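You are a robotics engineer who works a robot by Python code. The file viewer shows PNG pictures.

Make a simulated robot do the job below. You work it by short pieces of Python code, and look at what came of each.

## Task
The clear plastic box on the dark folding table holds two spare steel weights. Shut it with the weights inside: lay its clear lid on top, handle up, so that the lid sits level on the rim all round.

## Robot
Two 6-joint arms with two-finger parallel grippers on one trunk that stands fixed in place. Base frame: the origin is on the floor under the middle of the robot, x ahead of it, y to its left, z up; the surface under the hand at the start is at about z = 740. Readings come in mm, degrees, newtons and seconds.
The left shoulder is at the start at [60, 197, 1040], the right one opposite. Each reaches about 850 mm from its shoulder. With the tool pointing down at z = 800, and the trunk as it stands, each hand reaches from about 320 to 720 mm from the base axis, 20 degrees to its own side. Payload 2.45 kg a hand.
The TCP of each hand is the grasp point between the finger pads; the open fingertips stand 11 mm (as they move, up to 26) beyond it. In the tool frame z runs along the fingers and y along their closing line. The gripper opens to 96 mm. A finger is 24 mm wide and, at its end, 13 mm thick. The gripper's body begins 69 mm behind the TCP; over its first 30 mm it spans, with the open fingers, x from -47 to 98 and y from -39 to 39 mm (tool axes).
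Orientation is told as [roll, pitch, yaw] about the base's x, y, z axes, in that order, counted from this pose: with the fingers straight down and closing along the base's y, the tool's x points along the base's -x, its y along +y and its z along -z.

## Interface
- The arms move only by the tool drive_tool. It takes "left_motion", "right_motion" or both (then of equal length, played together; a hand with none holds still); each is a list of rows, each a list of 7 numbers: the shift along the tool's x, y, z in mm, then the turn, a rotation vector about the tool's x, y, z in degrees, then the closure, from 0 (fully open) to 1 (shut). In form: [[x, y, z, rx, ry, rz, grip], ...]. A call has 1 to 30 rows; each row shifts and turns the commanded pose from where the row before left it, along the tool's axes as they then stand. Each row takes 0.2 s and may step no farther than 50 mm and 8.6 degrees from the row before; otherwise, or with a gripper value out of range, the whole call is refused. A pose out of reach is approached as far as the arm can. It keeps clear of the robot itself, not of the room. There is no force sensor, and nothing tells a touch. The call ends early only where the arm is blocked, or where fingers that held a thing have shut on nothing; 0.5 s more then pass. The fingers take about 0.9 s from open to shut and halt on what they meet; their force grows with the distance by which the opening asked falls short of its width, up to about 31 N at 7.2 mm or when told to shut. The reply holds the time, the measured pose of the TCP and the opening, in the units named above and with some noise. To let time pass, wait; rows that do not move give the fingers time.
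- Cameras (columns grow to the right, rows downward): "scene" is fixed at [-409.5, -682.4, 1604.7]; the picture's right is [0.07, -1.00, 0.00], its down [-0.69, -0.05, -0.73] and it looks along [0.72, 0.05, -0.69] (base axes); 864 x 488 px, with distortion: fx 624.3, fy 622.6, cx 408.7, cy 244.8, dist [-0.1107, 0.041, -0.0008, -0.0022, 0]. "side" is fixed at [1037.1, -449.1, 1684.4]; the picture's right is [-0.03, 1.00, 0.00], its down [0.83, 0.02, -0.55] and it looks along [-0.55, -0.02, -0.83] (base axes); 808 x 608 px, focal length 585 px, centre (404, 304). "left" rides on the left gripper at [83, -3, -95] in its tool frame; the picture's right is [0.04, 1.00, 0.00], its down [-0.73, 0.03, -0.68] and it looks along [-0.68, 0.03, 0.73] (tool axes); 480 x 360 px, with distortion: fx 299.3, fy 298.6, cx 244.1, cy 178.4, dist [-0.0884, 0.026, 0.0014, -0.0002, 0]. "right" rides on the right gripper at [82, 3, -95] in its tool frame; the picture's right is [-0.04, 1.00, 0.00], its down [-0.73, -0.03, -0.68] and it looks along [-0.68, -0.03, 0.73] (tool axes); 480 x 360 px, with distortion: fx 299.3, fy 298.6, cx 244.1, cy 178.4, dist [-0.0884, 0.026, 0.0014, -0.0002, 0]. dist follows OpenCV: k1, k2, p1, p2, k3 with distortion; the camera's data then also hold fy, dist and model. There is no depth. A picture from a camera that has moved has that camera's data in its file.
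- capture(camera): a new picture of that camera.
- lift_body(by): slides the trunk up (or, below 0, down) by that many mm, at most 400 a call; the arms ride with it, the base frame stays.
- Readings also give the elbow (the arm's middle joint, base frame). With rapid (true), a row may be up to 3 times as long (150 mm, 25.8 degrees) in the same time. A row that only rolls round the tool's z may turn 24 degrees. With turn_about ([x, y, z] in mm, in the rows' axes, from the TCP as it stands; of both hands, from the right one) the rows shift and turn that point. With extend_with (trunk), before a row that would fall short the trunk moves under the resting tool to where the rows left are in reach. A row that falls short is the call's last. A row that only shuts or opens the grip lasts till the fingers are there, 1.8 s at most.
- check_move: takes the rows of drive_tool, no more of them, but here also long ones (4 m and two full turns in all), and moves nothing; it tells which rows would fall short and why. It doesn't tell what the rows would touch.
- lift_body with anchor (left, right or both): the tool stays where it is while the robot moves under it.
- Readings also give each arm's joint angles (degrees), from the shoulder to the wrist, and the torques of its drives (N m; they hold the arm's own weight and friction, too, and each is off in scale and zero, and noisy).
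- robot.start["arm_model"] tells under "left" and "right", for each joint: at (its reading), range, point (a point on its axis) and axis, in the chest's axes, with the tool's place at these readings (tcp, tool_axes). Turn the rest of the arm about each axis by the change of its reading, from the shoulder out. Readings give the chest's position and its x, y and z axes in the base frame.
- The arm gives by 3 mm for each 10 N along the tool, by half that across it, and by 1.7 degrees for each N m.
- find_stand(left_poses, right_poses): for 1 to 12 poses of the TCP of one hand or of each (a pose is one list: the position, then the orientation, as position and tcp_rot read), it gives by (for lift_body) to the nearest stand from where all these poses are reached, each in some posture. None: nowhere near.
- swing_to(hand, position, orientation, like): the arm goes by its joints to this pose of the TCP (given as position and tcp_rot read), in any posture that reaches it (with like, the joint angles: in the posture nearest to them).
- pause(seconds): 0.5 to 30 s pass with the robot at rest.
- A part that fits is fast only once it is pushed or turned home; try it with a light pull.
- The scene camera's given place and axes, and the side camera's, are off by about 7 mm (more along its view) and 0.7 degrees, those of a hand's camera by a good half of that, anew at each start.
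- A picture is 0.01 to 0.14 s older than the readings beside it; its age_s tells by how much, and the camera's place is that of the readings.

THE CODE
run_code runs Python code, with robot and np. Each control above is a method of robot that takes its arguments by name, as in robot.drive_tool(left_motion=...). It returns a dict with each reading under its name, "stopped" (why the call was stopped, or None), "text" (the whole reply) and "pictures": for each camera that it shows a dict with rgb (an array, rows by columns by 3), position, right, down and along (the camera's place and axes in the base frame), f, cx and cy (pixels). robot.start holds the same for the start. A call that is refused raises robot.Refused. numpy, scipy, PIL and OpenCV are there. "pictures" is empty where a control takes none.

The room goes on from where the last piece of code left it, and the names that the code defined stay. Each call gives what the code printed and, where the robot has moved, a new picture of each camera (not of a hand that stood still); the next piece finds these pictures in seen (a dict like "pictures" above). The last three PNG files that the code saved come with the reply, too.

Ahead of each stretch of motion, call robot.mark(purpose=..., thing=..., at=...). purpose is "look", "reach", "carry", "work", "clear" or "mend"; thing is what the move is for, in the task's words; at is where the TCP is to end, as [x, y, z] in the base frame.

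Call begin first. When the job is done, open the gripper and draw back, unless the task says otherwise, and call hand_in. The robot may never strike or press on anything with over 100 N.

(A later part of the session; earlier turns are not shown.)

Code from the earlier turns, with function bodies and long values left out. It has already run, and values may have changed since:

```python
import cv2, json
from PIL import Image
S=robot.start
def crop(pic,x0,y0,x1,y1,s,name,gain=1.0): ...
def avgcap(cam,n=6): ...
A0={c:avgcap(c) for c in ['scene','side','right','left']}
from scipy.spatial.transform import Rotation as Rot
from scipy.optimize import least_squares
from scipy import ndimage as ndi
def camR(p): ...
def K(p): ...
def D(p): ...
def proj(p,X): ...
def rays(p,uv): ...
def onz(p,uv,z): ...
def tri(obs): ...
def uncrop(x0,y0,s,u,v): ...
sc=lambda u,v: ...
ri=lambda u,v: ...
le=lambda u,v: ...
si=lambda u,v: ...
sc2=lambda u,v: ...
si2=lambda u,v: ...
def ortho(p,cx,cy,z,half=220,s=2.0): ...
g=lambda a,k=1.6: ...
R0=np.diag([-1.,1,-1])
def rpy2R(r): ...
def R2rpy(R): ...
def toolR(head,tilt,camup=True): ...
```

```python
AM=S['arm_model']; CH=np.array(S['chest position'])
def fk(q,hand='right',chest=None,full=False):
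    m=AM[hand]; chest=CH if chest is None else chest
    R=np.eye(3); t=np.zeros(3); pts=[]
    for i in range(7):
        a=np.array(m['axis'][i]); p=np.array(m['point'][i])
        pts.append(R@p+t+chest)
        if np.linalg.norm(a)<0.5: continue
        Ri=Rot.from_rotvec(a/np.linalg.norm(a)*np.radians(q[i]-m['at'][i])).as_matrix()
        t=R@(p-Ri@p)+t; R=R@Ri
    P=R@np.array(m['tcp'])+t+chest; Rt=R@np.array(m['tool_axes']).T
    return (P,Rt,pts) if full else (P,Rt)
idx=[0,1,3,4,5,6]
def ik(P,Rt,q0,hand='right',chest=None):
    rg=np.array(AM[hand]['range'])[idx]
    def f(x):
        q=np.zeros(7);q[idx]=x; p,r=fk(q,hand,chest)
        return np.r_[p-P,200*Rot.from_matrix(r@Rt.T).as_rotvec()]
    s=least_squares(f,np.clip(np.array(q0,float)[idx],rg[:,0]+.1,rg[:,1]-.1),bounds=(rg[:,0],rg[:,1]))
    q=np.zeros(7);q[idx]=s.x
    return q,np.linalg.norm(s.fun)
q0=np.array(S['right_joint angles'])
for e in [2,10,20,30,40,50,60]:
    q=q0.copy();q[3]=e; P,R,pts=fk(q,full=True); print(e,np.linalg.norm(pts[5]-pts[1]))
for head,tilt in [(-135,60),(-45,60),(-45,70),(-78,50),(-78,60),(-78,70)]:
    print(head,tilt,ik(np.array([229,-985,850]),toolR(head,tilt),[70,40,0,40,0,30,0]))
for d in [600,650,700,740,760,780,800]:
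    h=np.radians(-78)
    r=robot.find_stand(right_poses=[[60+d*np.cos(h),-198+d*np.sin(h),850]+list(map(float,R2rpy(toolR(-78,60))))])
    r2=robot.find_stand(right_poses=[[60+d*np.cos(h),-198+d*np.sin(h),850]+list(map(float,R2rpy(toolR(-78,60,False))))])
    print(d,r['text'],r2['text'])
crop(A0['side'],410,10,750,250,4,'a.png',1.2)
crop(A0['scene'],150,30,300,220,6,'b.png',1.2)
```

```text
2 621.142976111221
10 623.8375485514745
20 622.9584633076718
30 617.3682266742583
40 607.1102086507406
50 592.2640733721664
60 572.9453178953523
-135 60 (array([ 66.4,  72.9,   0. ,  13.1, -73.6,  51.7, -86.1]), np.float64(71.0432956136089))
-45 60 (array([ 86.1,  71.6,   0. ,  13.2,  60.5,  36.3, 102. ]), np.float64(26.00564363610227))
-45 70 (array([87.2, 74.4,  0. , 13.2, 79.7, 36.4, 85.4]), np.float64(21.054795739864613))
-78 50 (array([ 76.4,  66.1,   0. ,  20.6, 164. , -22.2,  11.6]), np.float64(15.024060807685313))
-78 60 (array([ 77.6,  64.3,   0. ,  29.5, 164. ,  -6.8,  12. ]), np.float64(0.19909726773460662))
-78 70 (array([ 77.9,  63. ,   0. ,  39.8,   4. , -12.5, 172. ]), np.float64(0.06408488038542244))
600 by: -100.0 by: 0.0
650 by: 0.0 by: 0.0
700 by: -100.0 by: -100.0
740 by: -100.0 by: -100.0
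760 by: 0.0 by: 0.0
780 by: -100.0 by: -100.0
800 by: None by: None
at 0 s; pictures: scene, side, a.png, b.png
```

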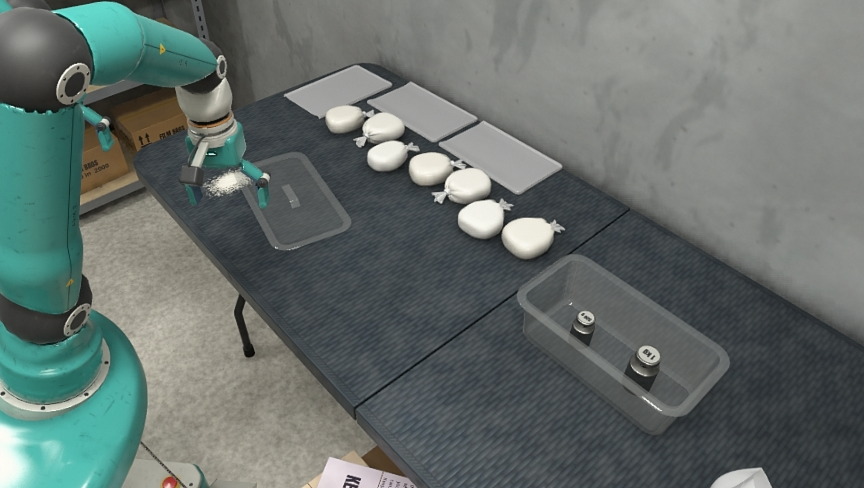

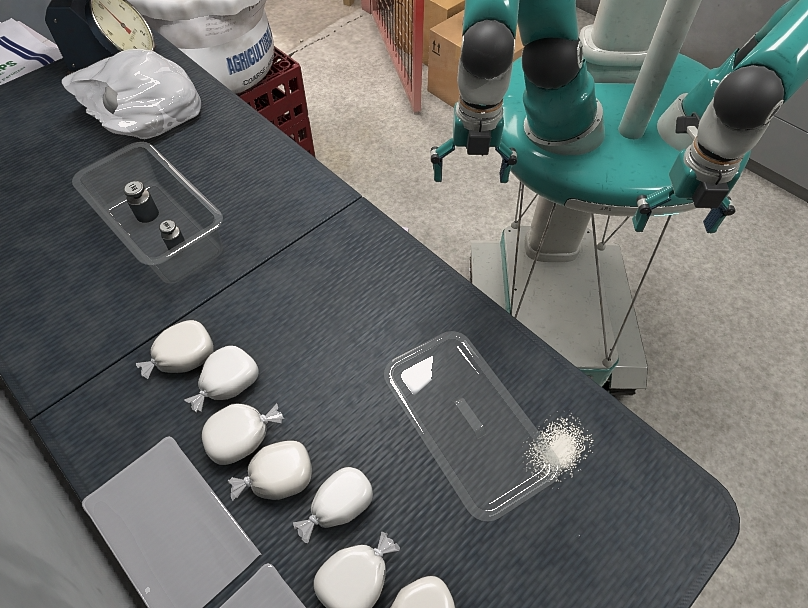

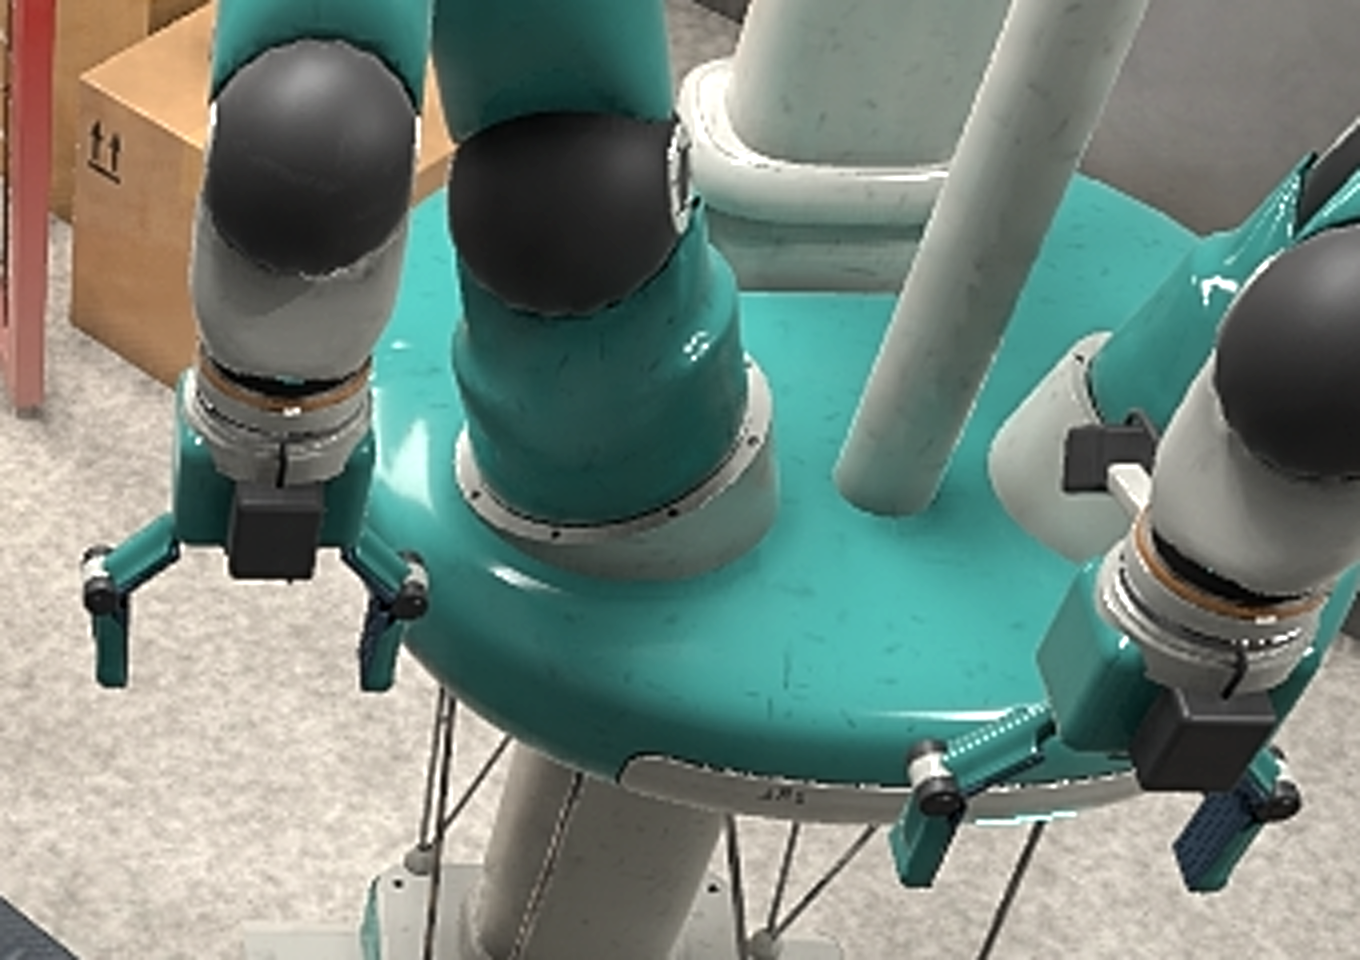

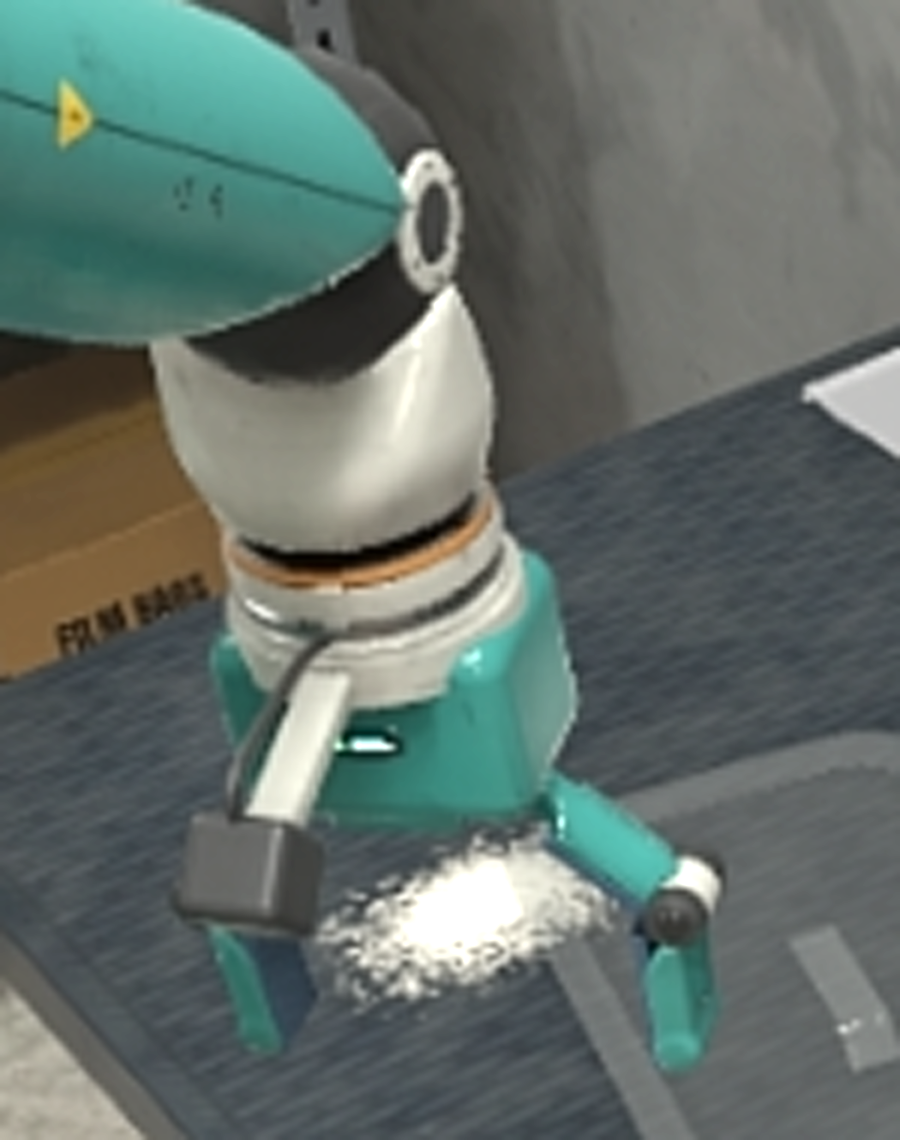

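```python
def orthof(p,cx,cy,z,half,s):
    n=int(2*half*s); gg=(np.arange(n)+0.5)/s-half
    X,Y=np.meshgrid(cx-gg,cy-gg,indexing='ij')
    W=np.stack([X.ravel(),Y.ravel(),np.full(X.size,z)],1)
    uv=proj(p,W).astype(np.float32)
    c=(W-p['position'])@camR(p).T
    uv[(c[:,2]<=1)|(np.hypot(c[:,0],c[:,1])>1.3*c[:,2])]=-100
    im=p.get('rgbf',p['rgb'].astype(np.float32))
    return cv2.remap(im.astype(np.float32),uv[:,0].reshape(n,n),uv[:,1].reshape(n,n),cv2.INTER_CUBIC,borderValue=(-1,-1,-1))
def tablemask(o):
    b=cv2.GaussianBlur(o,(0,0),2); gr=b.mean(2)
    m=(gr>25)&(gr<112)&(b[...,2]>b[...,0]+2)&(b[...,1]-b[...,0]<22)&(o.min(2)>=0)
    return ndi.binary_erosion(m,iterations=6)
def band(o,m,s1=2.5,s2=14):
    gr=np.log(np.clip(o.mean(2),5,None)); mf=m.astype(np.float32)
    f=lambda s:cv2.GaussianBlur(gr*mf,(0,0),s)/(cv2.GaussianBlur(mf,(0,0),s)+1e-6)
    return ((f(s1)-f(s2))*mf).astype(np.float32)
CX,CY,HALF=480,-600,700
O={c:orthof(A0[c],CX,CY,735,HALF,1) for c in A0}
Mk={c:tablemask(O[c]) for c in O}; B={c:band(O[c],Mk[c]) for c in O}
Image.fromarray(np.clip(128+np.hstack([B[c][::2,::2] for c in ['scene','side','right']])*1500,0,255).astype(np.uint8)).save('a.png')
def match(Ba,Ma,Bb,Mb,w=45,sr=28,step=50,thr=0.55):
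    out=[];n=Ba.shape[0]
    for i in range(w+sr,n-w-sr,step):
        for j in range(w+sr,n-w-sr,step):
            if Ma[i-w:i+w,j-w:j+w].mean()<0.9 or Mb[i-w:i+w,j-w:j+w].mean()<0.9: continue
            r=cv2.matchTemplate(Bb[i-w-sr:i+w+sr,j-w-sr:j+w+sr],Ba[i-w:i+w,j-w:j+w],cv2.TM_CCOEFF_NORMED)
            a,b=np.unravel_index(r.argmax(),r.shape)
            if r[a,b]<thr or a in(0,2*sr) or b in (0,2*sr): continue
            gx=np.array([r[a+1,b]-r[a-1,b],r[a,b+1]-r[a,b-1]])/2
            hxy=(r[a+1,b+1]+r[a-1,b-1]-r[a+1,b-1]-r[a-1,b+1])/4
            H=np.array([[r[a+1,b]+r[a-1,b]-2*r[a,b],hxy],[hxy,r[a,b+1]+r[a,b-1]-2*r[a,b]]])
            d=-np.linalg.solve(H,gx)
            out.append((i,j,a-sr+d[0],b-sr+d[1],r[a,b]))
    return np.array(out)
MT={}
for a,b in [('side','scene'),('side','right'),('scene','right'),('side','left')]:
    MT[a,b]=match(B[a],Mk[a],B[b],Mk[b]); print(a,b,len(MT[a,b])); print(MT[a,b][::2])
```

```text
side scene 72
[[ 323.   373.     1.7    0.7    0.8]
 [ 323.   473.     1.6    1.3    0.6]
 [ 373.   523.     3.    -0.7    0.7]
 [ 423.   523.    14.7    9.9    0.7]
 [ 523.  1023.     7.    -1.9    0.9]
 [ 573.   323.    -0.6   -0.6    0.9]
 [ 623.   373.    -0.9   -1.8    0.8]
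 [ 623.  1173.    20.2    8.5    0.6]
 [ 673.   373.    -0.3   -2.5    0.8]
 [ 673.  1173.     7.9   -3.5    0.9]
 [ 673.  1273.     9.1   -4.3    0.9]
 [ 723.   773.     3.6   -0.9    0.8]
 [ 723.   873.     4.2   -2.3    0.9]
 [ 723.  1223.     8.3   -4.3    0.9]
 [ 773.   673.     3.5   -1.1    0.6]
 [ 773.   773.     3.8   -1.9    0.8]
 [ 773.   873.     4.7   -3.3    0.6]
 [ 823.   623.    -7.7  -14.8    0.6]
 [ 823.   723.     3.8   -2.6    0.8]
 [ 823.  1273.     8.5   -5.3    0.6]
 [ 873.   673.     3.8   -3.5    0.8]
 [ 873.   773.     4.    -3.7    0.6]
 [ 923.   673.     3.5   -4.3    0.8]
 [ 923.   773.     3.    -3.9    0.6]
 [ 923.   873.     4.8   -4.9    0.7]
 [ 973.   673.     3.    -5.3    0.9]
 [ 973.   773.     3.7   -5.     0.8]
 [ 973.   873.     4.2   -6.7    0.9]
 [ 973.  1323.     8.9   -6.3    0.6]
 [1023.   773.     4.2   -6.1    1. ]
 [1023.   873.     4.3   -7.4    1. ]
 [1073.   773.     4.    -7.5    0.9]
 [1073.   873.     4.5   -8.1    1. ]
 [1073.   973.     4.9   -8.     0.9]
 [1123.   873.     4.9   -8.8    0.9]
 [1123.   973.     5.    -8.5    0.9]]
side right 19
[[323.  223.   -1.1  -2.3   0.7]
 [323.  323.   -0.7  -3.3   0.9]
 [323.  423.   -1.   -3.8   0.6]
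 [373.  223.   -1.1  -2.5   0.6]
 [373.  323.   -0.8  -3.9   0.7]
 [623.  323.    1.5  -7.3   0.6]
 [723.  723.    2.3   5.7   0.6]
 [773.  673.    3.9   4.3   0.6]
 [823.  573.   -5.2 -11.9   0.6]
 [823.  673.    5.9   3.6   0.6]]
scene right 31
[[173.  323.   -2.3  -5.6   0.9]
 [223.  373.   -3.2  -5.2   0.9]
 [273.  373.   -3.3  -4.8   1. ]
 [323.  373.   -3.2  -4.5   0.9]
 [323.  473.   -6.2  -2.2   0.8]
 [373.  523.   -4.7  -1.9   0.9]
 [473.  623.  -12.2   3.9   0.6]
 [623.  323.   -0.9  -2.6   0.7]
 [673.  773.   -2.8   6.8   0.9]
 [723.  623.   -0.1   3.4   0.8]
 [723.  773.   -1.7   7.3   0.9]
 [773.  523.    1.4   2.    0.9]
 [773.  623.    0.7   4.3   1. ]
 [773.  723.   -0.1   6.7   0.9]
 [823.  573.    2.6   3.9   0.9]
 [823.  673.    1.8   6.2   0.9]]
side left 12
[[323.  223.    1.3  -2.1   0.7]
 [323.  323.    1.6  -4.9   0.9]
 [373.  223.    1.4  -2.3   0.8]
 [423.  123.    0.7   0.2   0.6]
 [423.  223.    1.3  -2.9   0.9]
 [623.  373.   25.2  15.2   0.9]]
at 0 s; pictures: none, as the robot has not moved
```

```python
MT={}
for a,b in [('side','scene'),('side','right'),('scene','right'),('side','left'),('scene','left'),('right','left')]:
    MT[a,b]=match(B[a],Mk[a],B[b],Mk[b],w=40,sr=14,step=35,thr=0.72)
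corr=[]
for (a,b),m in MT.items():
    if len(m)==0: continue
    Xa=np.c_[CX+HALF-m[:,0],CY+HALF-m[:,1],np.full(len(m),735.)]
    Xb=Xa-np.c_[m[:,2],m[:,3],np.zeros(len(m))]
    corr.append((a,b,proj(A0[a],Xa),proj(A0[b],Xb))); print(a,b,len(m))
def adj(p,d):
    q=dict(p); R=Rot.from_rotvec(np.radians(d[3:6])).as_matrix()
    q['position']=p['position']+d[:3]
    for k in ['right','down','along']: q[k]=R@p[k]
    return q
cams=['scene','side','right','left']
sig={'scene':[4,4,5,.4,.4,.4],'side':[4,4,5,.4,.4,.4],'right':[2.3,2.3,2.3,.23,.23,.23],'left':[2.3,2.3,2.3,.23,.23,.23]}
Rp=np.array(S['right_position']);Lp=np.array(S['left_position'])
s4=lambda u,v:uncrop(410,10,4,u,v); c6=lambda u,v:uncrop(150,30,6,u,v)
# knuckle cap centres: unknown (kx,ky,kz) in tool frame, symmetric
kn=[('side',Rp,1,-1,s4(99,598)),('side',Rp,1,1,s4(411,602)),('side',Lp,1,-1,s4(939,797)),('side',Lp,1,1,s4(1284,802)),('scene',Rp,-1,-1,c6(672,918))]
def res(x):
    C={c:adj(A0[c],x[6*i:6*i+6]) for i,c in enumerate(cams)}; zt=x[24]; k=x[25:28]
    r=[x[6*i:6*i+6]/np.array(sig[c]) for i,c in enumerate(cams)]+[[(zt-740)/6]]
    for a,b,ua,ub in corr:
        e=(onz(C[a],ua,zt)-onz(C[b],ub,zt))[:,:2].ravel()/0.6
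        r.append(np.sign(e)*np.sqrt(np.log1p(e*e)))
    for c,P,sx,sy,uv in kn:
        r.append((proj(C[c],P+k*[sx,sy,1])[0]-uv)/0.8)
    return np.concatenate(r)
x0=np.r_[np.zeros(24),738,18,62,35]
sol=least_squares(res,x0); x=sol.x
sd=np.sqrt(np.diag(np.linalg.inv(sol.jac.T@sol.jac)))
with np.printoptions(precision=2):
    print(x[:24].reshape(4,6),x[24:]);print(sd[:24].reshape(4,6),sd[24:]); print(sol.fun[-10:], np.median(np.abs(sol.fun[25:-10])))
C0={c:adj(A0[c],x[6*i:6*i+6]) for i,c in enumerate(cams)}; ZT=x[24]; XC=x.copy()
print('far top end',tri([(C0['scene'],sc(481,401)),(C0['right'],ri(594,566)),(C0['left'],le(332,676))]))
print('near top end',tri([(C0['scene'],sc(550,522)),(C0['right'],ri(500,474)),(C0['left'],le(175,543)),(C0['side'],si(452,460))]))
print('near foot',tri([(C0['scene'],sc(572,580)),(C0['right'],ri(484,430)),(C0['left'],le(168,496))]))
print('1kg',tri([(C0['scene'],sc2(745,596)),(C0['side'],si2(473,375))]))
print('500',tri([(C0['scene'],sc2(431,411)),(C0['side'],si2(674,604))]))
```

```text
side scene 119
side right 19
scene right 65
side left 27
scene left 20
right left 31
[[ 2.74 -1.55 -1.04  0.05 -0.16  0.33]
 [-1.52  0.54  0.14  0.17  0.07 -0.33]
 [ 4.44  2.12 -6.13  0.18 -0.43 -0.05]
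 [-0.24  2.31  6.5   0.14  0.05 -0.34]] [738.85   8.14  61.73  37.26]
[[2.24 1.83 2.   0.02 0.03 0.11]
 [2.09 1.73 2.03 0.04 0.03 0.11]
 [0.9  0.97 1.49 0.03 0.03 0.11]
 [1.01 1.4  1.52 0.08 0.06 0.11]] [1.85 2.63 0.59 2.6 ]
[ 1.09 -0.8   0.93 -0.24  0.46  0.49 -0.42  1.01  1.08 -0.42] 0.4442302494606909
far top end (array([ 669.3, -329.9,  753.1]), [array([-0. , -0.2]), array([-0.1, -0. ]), array([ 0.1, -0.2])])
near top end (array([ 617.9, -360.5,  752.9]), [array([ 0.1, -0.1]), array([ 0.5, -0.3]), array([0.5, 0.4]), array([-0.7, -0.4])])
near foot (array([ 609. , -366.5,  740.3]), [array([-0.1, -0.1]), array([-0.1, -0.4]), array([-0. ,  0.3])])
1kg (array([  196. , -1015.9,   823.6]), [array([-0.5,  0.2]), array([-0.4, -0.1])])
500 (array([ 281.3, -931.5,  806.9]), [array([-0.2,  0.1]), array([-0.1, -0. ])])
at 0 s; pictures: none, as the robot has not moved
```

```python
def rrect(cx,cy,z,yaw,L,W,r,step=6):
    pts=[];nr=[]
    a,b=L/2-r,W/2-r
    cs=[(a,b),(-a,b),(-a,-b),(a,-b)]
    for k in range(4):
        for t in np.linspace(0,90,7)[:-1]:
            an=np.radians(90*k+t); n=np.array([np.cos(an),np.sin(an)]); pts.append(np.array(cs[k])+r*n); nr.append(n)
        an=np.radians(90*k+90); n=np.array([np.cos(an),np.sin(an)])
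        N=44 if k%2==0 else 20
        for t in np.arange(N)/N:
            pts.append(np.array(cs[k])*(1-t)+np.array(cs[(k+1)%4])*t+r*n); nr.append(n)
    c,s=np.cos(np.radians(yaw)),np.sin(np.radians(yaw)); R=np.array([[c,-s],[s,c]])
    P=np.array(pts)@R.T+[cx,cy]; N=np.array(nr)@R.T
    return np.c_[P,np.full(len(P),z)],np.c_[N,np.zeros(len(P))]
def sdf(X,cx,cy,yaw,L,W,r):
    c,s=np.cos(np.radians(yaw)),np.sin(np.radians(yaw))
    d=X[:,:2]-[cx,cy]; u=np.abs(d@[c,s])-(L/2-r); v=np.abs(d@[-s,c])-(W/2-r)
    return np.hypot(np.maximum(u,0),np.maximum(v,0))+np.minimum(np.maximum(u,v),0)-r
def edges(p,P,N,rng=3.5,sign=-1,thr=4,maxv=175):
    im=p.get('rgbf',p['rgb']).astype(float); gr=im.mean(2)
    uv=proj(p,P); T=np.cross([0,0,1],N); t=proj(p,P+T)-uv; t/=np.linalg.norm(t,axis=1)[:,None]
    n=np.c_[t[:,1],-t[:,0]]; n*=np.sign(((proj(p,P+N)-uv)*n).sum(1))[:,None]
    ss=np.arange(-rng-1,rng+1.01,0.25); out=[]
    for u,tt,nn in zip(uv,t,n):
        if not(6<u[0]<gr.shape[1]-7 and 6<u[1]<gr.shape[0]-7): continue
        G=u+ss[:,None,None]*nn+np.arange(-2,2.1)[None,:,None]*tt
        v=ndi.map_coordinates(gr,[G[...,1],G[...,0]],order=1)
        ch=ndi.map_coordinates(im[...,1]-im[...,0],[G[...,1],G[...,0]],order=1)
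        if v.max()>maxv or ch.max()>28: continue
        d=sign*ndi.gaussian_filter1d(v.mean(1),2.4,order=1,mode='nearest')*4
        k=d[4:-4].argmax()+4
        if d[k]<thr or d[k]<d[k-1] or d[k]<d[k+1]: continue
        o=0.5*(d[k-1]-d[k+1])/(d[k-1]+d[k+1]-2*d[k])
        out.append(u+nn*(ss[k]+o*0.25))
    return np.array(out).reshape(-1,2)
def fitrr(Cs,x0,rng=3.5,sign=-1,fix={}):
    x=np.array(x0,float)
    for it in range(3):
        P,N=rrect(*x); E=[edges(p,P,N,rng if it==0 else 2,sign) for p in Cs]
        f=lambda x:np.concatenate([sdf(onz(p,e,x[2]),x[0],x[1],*x[3:]) for p,e in zip(Cs,E) if len(e)]+[[(x[k]-v)*50 for k,v in fix.items()]])
        s=least_squares(f,x,loss='soft_l1',f_scale=0.5); x=s.x
    return x,E,np.median(np.abs(s.fun))
def overlay(p,box,s,curves=[],dots=[],gain=1.5):
    x0,y0,x1,y1=box
    c=cv2.resize(p['rgb'][y0:y1,x0:x1],None,fx=s,fy=s,interpolation=cv2.INTER_CUBIC); c=g(c,gain).copy()
    cols=[(255,0,0),(0,255,0),(255,255,0),(0,255,255),(255,0,255)]
    for i,P in enumerate(curves):
        uv=((proj(p,P)-[x0,y0]+0.5)*s-0.5); cv2.polylines(c,[(uv*16).astype(np.int32)],True,cols[i%5],1,cv2.LINE_AA,4)
    for d in dots:
        for u in (np.array(d)-[x0,y0]+0.5)*s-0.5: cv2.circle(c,(int(u[0]),int(u[1])),2,(255,0,255),-1)
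    return c
xl,El,r=fitrr([C0[c] for c in cams],[644,-345,745,31,325,176,28]);print('lid',xl,r,[len(e) for e in El])
xli,Eli,r=fitrr([C0[c] for c in cams],[*xl[:2],742,xl[3],xl[4]-30,xl[5]-30,14],2.5,1);print('lid inner',xli,r,[len(e) for e in Eli])
xb,Eb,r=fitrr([C0['scene'],C0['side']],[230,-975,838,44,325,176,28],5);print('box',xb,r,[len(e) for e in Eb])
xbi,Ebi,r=fitrr([C0['scene'],C0['side']],[*xb[:4],xb[4]-26,xb[5]-26,14],2.5,1);print('box inner',xbi,r,[len(e) for e in Ebi])
Image.fromarray(overlay(C0['scene'],(500,235,750,450),5,[rrect(*xb)[0],rrect(*xbi)[0]],[Eb[0]])).save('a.png')
Image.fromarray(overlay(C0['side'],(55,125,245,300),6,[rrect(*xb)[0],rrect(*xbi)[0]],[Eb[1]])).save('b.png')
Image.fromarray(overlay(C0['side'],(370,310,610,540),5,[rrect(*xl)[0],rrect(*xli)[0]],[El[1]])).save('c.png')
```

```text
lid [ 642.3 -345.4  742.3   32.2  325.   176.6   36.8] 0.28383506457706176 [132, 125, 139, 55]
lid inner [ 641.  -345.6  740.2   32.2  288.9  143.    20.9] 0.39215088466713155 [125, 98, 139, 51]
box [ 239.  -973.8  837.5   44.8  326.5  176.7   37.5] 0.12968178301690614 [146, 85]
box inner [ 238.8 -974.1  838.4   44.9  293.1  143.6   20.8] 0.5511328133899873 [152, 141]
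at 0 s; pictures: a.png, b.png, c.png
```

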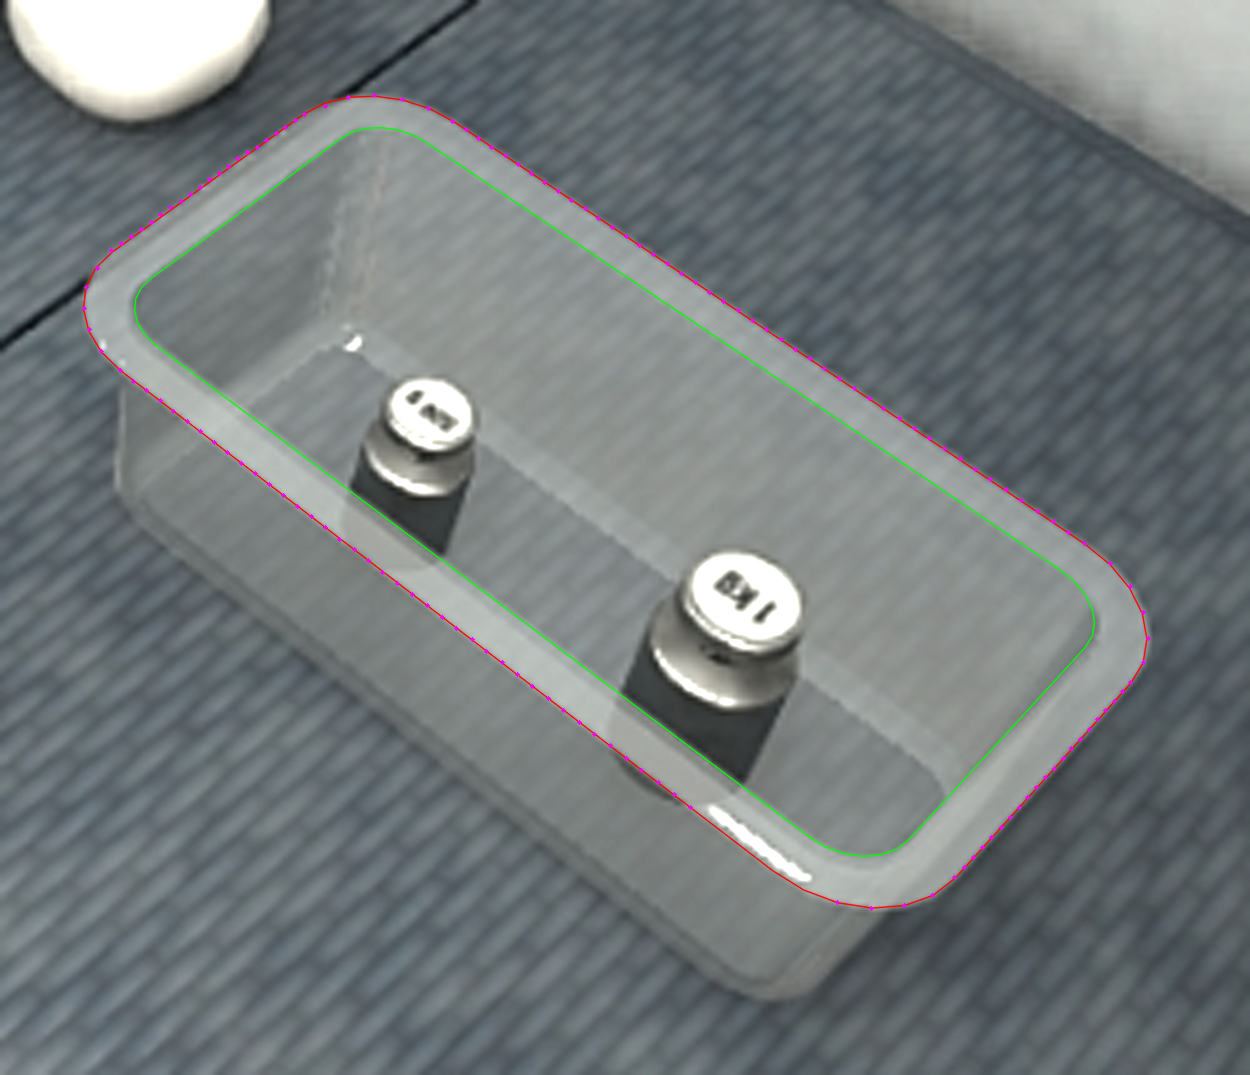

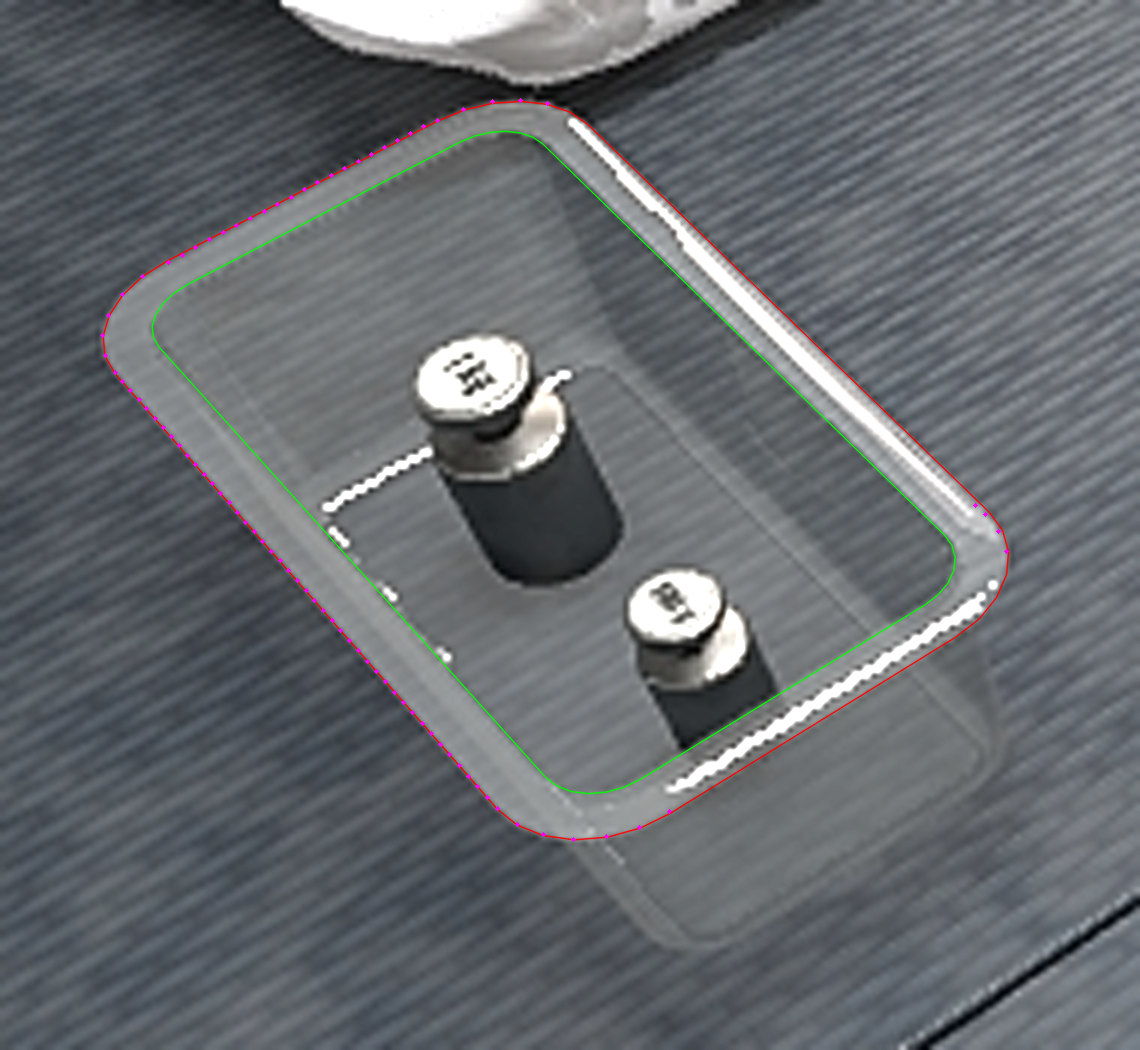

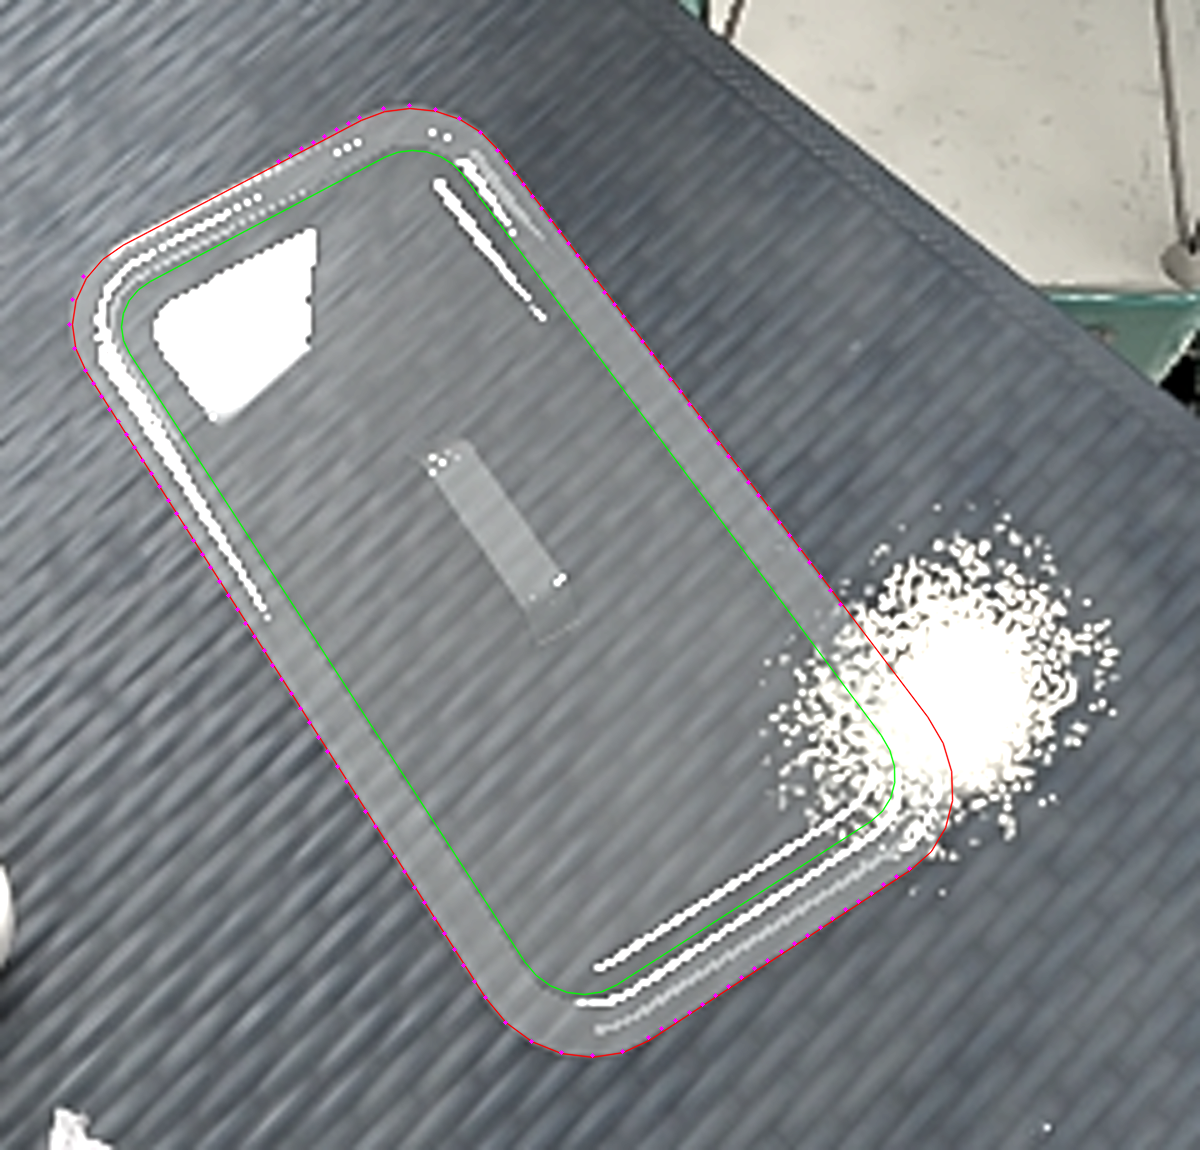

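```python
def rows_from(P,R,poses,grips):
    rows=[]
    for (p,r),gp in zip(poses,grips):
        rows.append([float(v) for v in np.r_[R.T@(p-P),Rot.from_matrix(R.T@r).as_rotvec(degrees=True),gp]]); P,R=p,r
    return rows
Pc=np.array(S['right_position']); Rc=rpy2R(S['right_tcp_rot'])
h=np.radians(-78); u=np.array([np.cos(h),np.sin(h),0]); SH=np.array([59.8,-198.5,0])
poses=[(SH+u*d+[0,0,830],Rot.from_euler('z',-60,degrees=True).as_matrix()@R0) for d in [450,580,590,595,600,605,610,615,620,625,630]]
r=robot.check_move(right_motion=rows_from(Pc,Rc,poses,[0]*20)); print(r['text'])
for d in [585,595,600,605,610,615]:
    print(d,robot.find_stand(right_poses=[list(map(float,np.r_[SH+u*d+[0,0,820],0,0,-60]))])['text'])
def toolbox(P,R,x0,x1,y0,y1,z0,z1):
    c=[(x0,y0,z0),(x1,y0,z0),(x1,y1,z0),(x0,y1,z0),(x0,y0,z0),(x0,y0,z1),(x1,y0,z1),(x1,y0,z0),(x1,y0,z1),(x1,y1,z1),(x1,y1,z0),(x1,y1,z1),(x0,y1,z1),(x0,y1,z0),(x0,y1,z1),(x0,y0,z1)]
    return P+np.array(c)@R.T
cv=[]
for P in (Rp,Lp): cv+=[toolbox(P,R0,-47,-20,-15,15,-105,-69),toolbox(P,R0,-12,12,48,61,-20,11),toolbox(P,R0,-12,12,-61,-48,-20,11)]
Image.fromarray(overlay(C0['side'],(620,120,750,245),9,cv,gain=1.4)).save('a.png')
Image.fromarray(overlay(C0['side'],(420,80,530,195),9,cv,gain=1.4)).save('b.png')
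Image.fromarray(np.hstack([overlay(C0['right'],(0,0,480,360),2,cv[1:3],gain=1.2),overlay(C0['left'],(0,0,480,360),2,cv[4:6],gain=1.2)])).save('c.png')
```

```text
right hand would fall short: row 10, 11 (row 10: the arm is stretched; short by 4.0 mm and 0.0 degrees; no clear posture reaches the last pose from here; it does with the tool turned by [-13.0, -8.0, 0.0] degrees about the base axes; with extend_with the robot looks for a place from which the rows are in reach)
585 by: 0.0
595 by: None
600 by: None
605 by: None
610 by: None
615 by: None
at 0 s; pictures: scene, side, a.png, b.png, c.png
```

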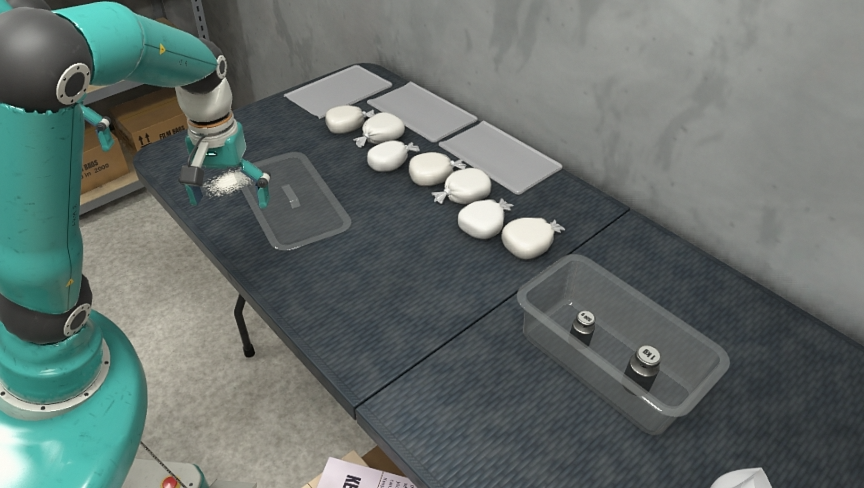

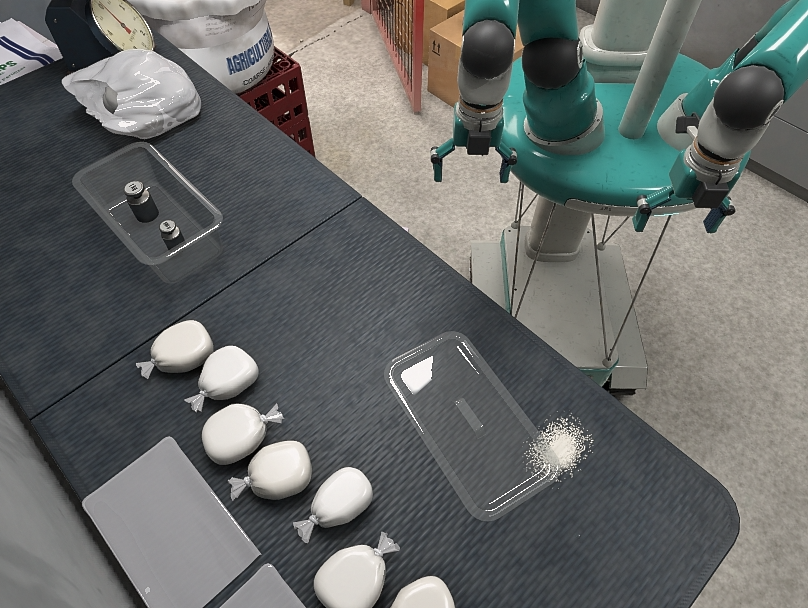

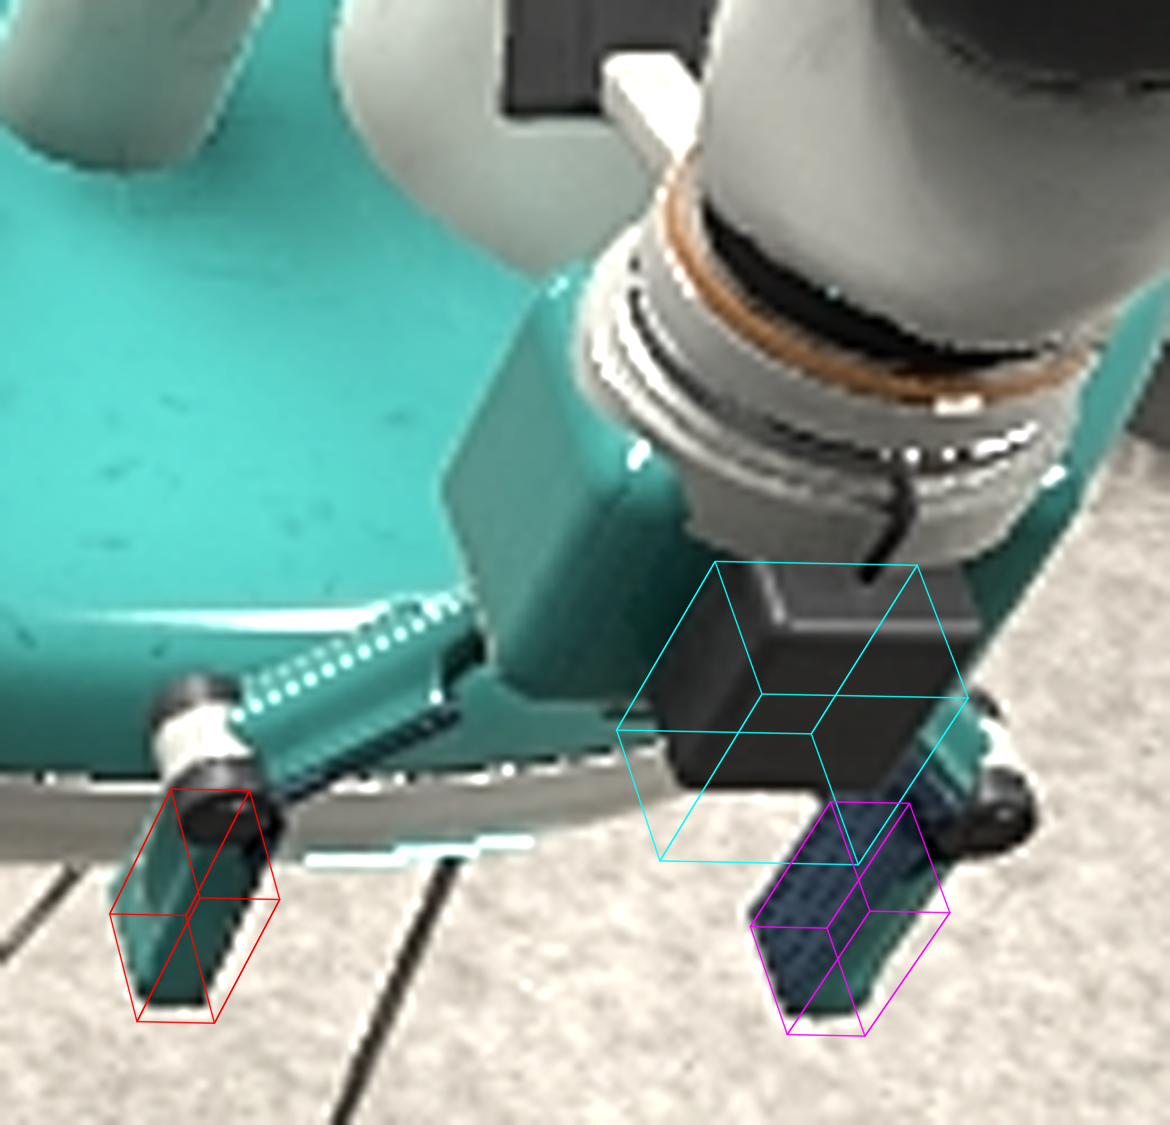

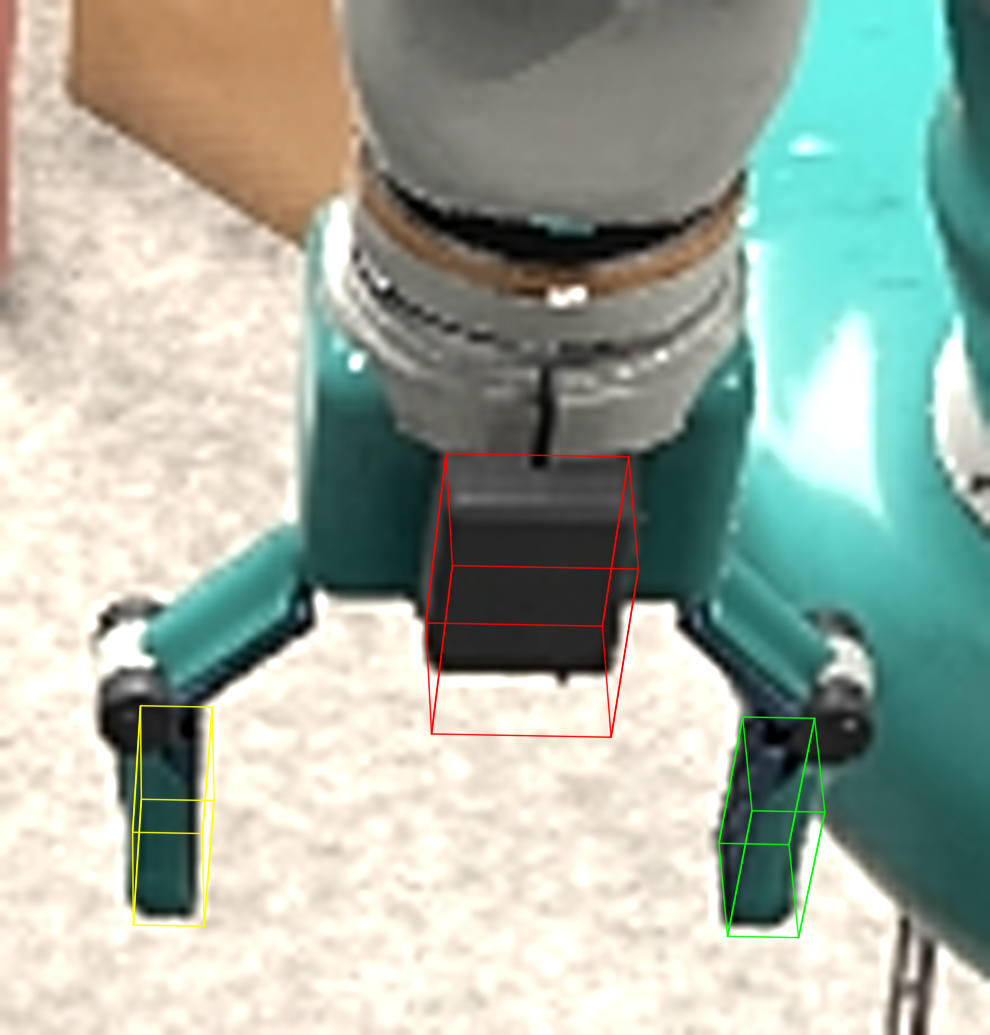

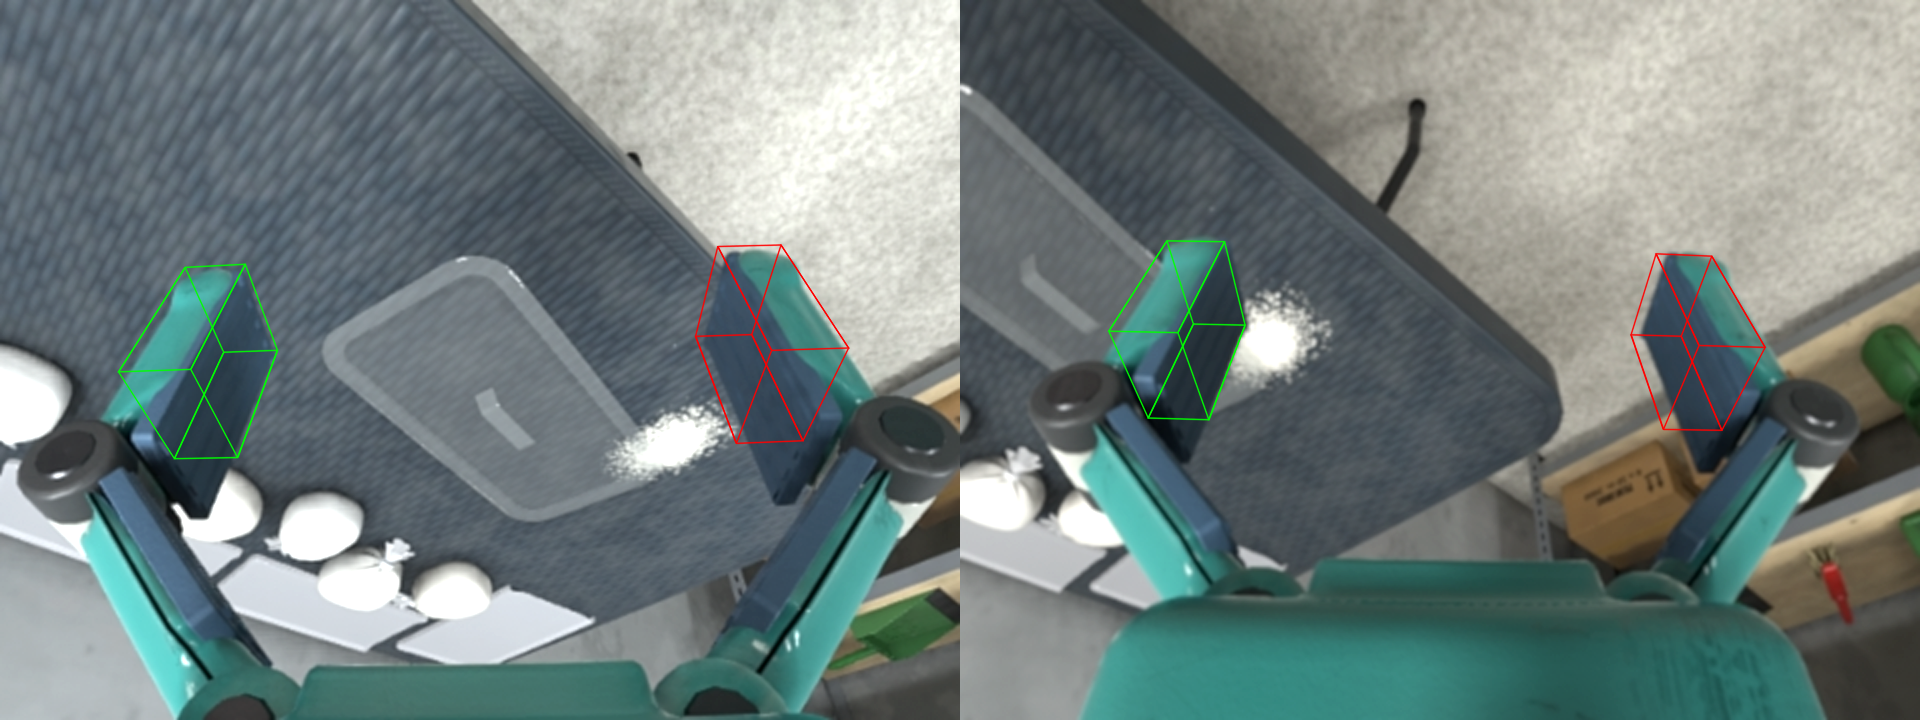

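```python
from scipy.optimize import minimize_scalar
SH3=np.array([59.8,-198.5,1041.1])
def R2(a): c,s=np.cos(np.radians(a)),np.sin(np.radians(a)); return np.array([[c,-s],[s,c]])
BC0=xb[:2].copy(); BY0=xb[3]
W5=np.array([281.3,-931.5]); W1=np.array([196,-1015.9]); w5=R2(-BY0)@(W5-BC0); w1=R2(-BY0)@(W1-BC0); print(w5,w1)
def report(c,y,E=222,zw=969):
    w=c+R2(y)@[E,0]
    return np.array([y-BY0,np.linalg.norm(c-BC0),np.linalg.norm(c+R2(y)@w5-W5),np.linalg.norm(c+R2(y)@w1-W1),np.linalg.norm(np.r_[w,zw]-SH3)])
def simdrag(gl,path,mu,tmax,c=None,y=None):
    c=BC0.copy() if c is None else c.copy(); y=BY0 if y is None else y
    cp=np.array([[130,58],[130,-58],[-130,58],[-130,-58.]]); N=np.array([.22,.22,.28,.28])*18.6*mu
    for G,yc in path:
        old=c+cp@R2(y).T
        def e(yn):
            new=G+(cp-gl)@R2(yn).T; d=abs(np.radians(yc-yn)); k=1000/np.radians(2.5); d0=tmax*1000/k
            return (N*np.linalg.norm(new-old,axis=1)).sum()+(0.5*k*d*d if d<d0 else 0.5*k*d0*d0+tmax*1000*(d-d0))
        y=minimize_scalar(e,bounds=(y-5,y+5),method='bounded').x; c=G-R2(y)@gl
    return c,y
def mkpath(gl,om,sh,bulge,lead=2,n=40):
    G0=BC0+R2(BY0)@gl; y1=BY0+om
    c1=W5+sh*np.array([np.cos(np.radians(115)),np.sin(np.radians(115))])-R2(y1)@w5
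    G1=c1+R2(y1)@gl; ax=R2(BY0+om/2)@[1,0]
    return [(G0+(G1-G0)*(1-np.cos(np.pi*t))/2+ax*bulge*np.sin(np.pi*t),BY0+om*(1-np.cos(np.pi*t))/2+lead*min(1,5*t)) for t in np.arange(1,n+1)/n],c1,y1
for gl,tm in [(np.array([155,-5.]),0.7),(np.array([155,-35.]),1.0)]:
    for bulge in [0,20,40]:
        path,c1,y1=mkpath(gl,24,44,bulge)
        print(gl,bulge,'target',report(c1,y1),[report(*simdrag(gl,path,mu,tm)) for mu in [0.3,0.6,1.0]])
cvs=[rrect(*xb[:2],ZT+1,xb[3],L,L-149,16)[0] for L in (275,290)]
Image.fromarray(overlay(C0['scene'],(500,235,750,450),5,cvs)).save('a.png')
Image.fromarray(overlay(C0['side'],(55,125,245,300),6,cvs)).save('b.png')
```

```text
[59.8  0.2] [-60.2   0.4]
[155.  -5.] 0 target [ 24.   26.4  44.   26.3 606.2] [array([ 20.2,  31.4,  49.1,  21. , 609.3]), array([ 16.5,  38.7,  54.4,  25. , 612.5]), array([ 16.2,  39.6,  55. ,  25.8, 612.9])]
[155.  -5.] 20 target [ 24.   26.4  44.   26.3 606.2] [array([ 23.3,  27. ,  44.9,  24.8, 606.7]), array([ 19.1,  33.4,  50.6,  21.3, 610.2]), array([ 18.1,  35.4,  52.1,  22.3, 611.1])]
[155.  -5.] 40 target [ 24.   26.4  44.   26.3 606.2] [array([ 25.7,  25.4,  42. ,  30.6, 604.9]), array([ 22.2,  28.4,  46.4,  22.7, 607.7]), array([ 20.5,  30.9,  48.6,  21.1, 609. ])]
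[155. -35.] 0 target [ 24.   26.4  44.   26.3 606.2] [array([ 24.4,  26. ,  43.4,  27. , 606.1]), array([ 18.3,  37.2,  53.5,  24.9, 609.1]), array([ 17.1,  40. ,  55.6,  27.1, 609.8])]
[155. -35.] 20 target [ 24.   26.4  44.   26.3 606.2] [array([ 24.7,  25.5,  42.8,  27.8, 605.9]), array([ 20.5,  32.4,  49.8,  22.9, 607.9]), array([ 19.1,  35.4,  52.2,  23.8, 608.6])]
[155. -35.] 40 target [ 24.   26.4  44.   26.3 606.2] [array([ 25.5,  24.8,  41.7,  29.6, 605.6]), array([ 23.1,  27.7,  45.4,  24.8, 606.6]), array([ 21.3,  31. ,  48.5,  23. , 607.5])]
at 0 s; pictures: a.png, b.png
```

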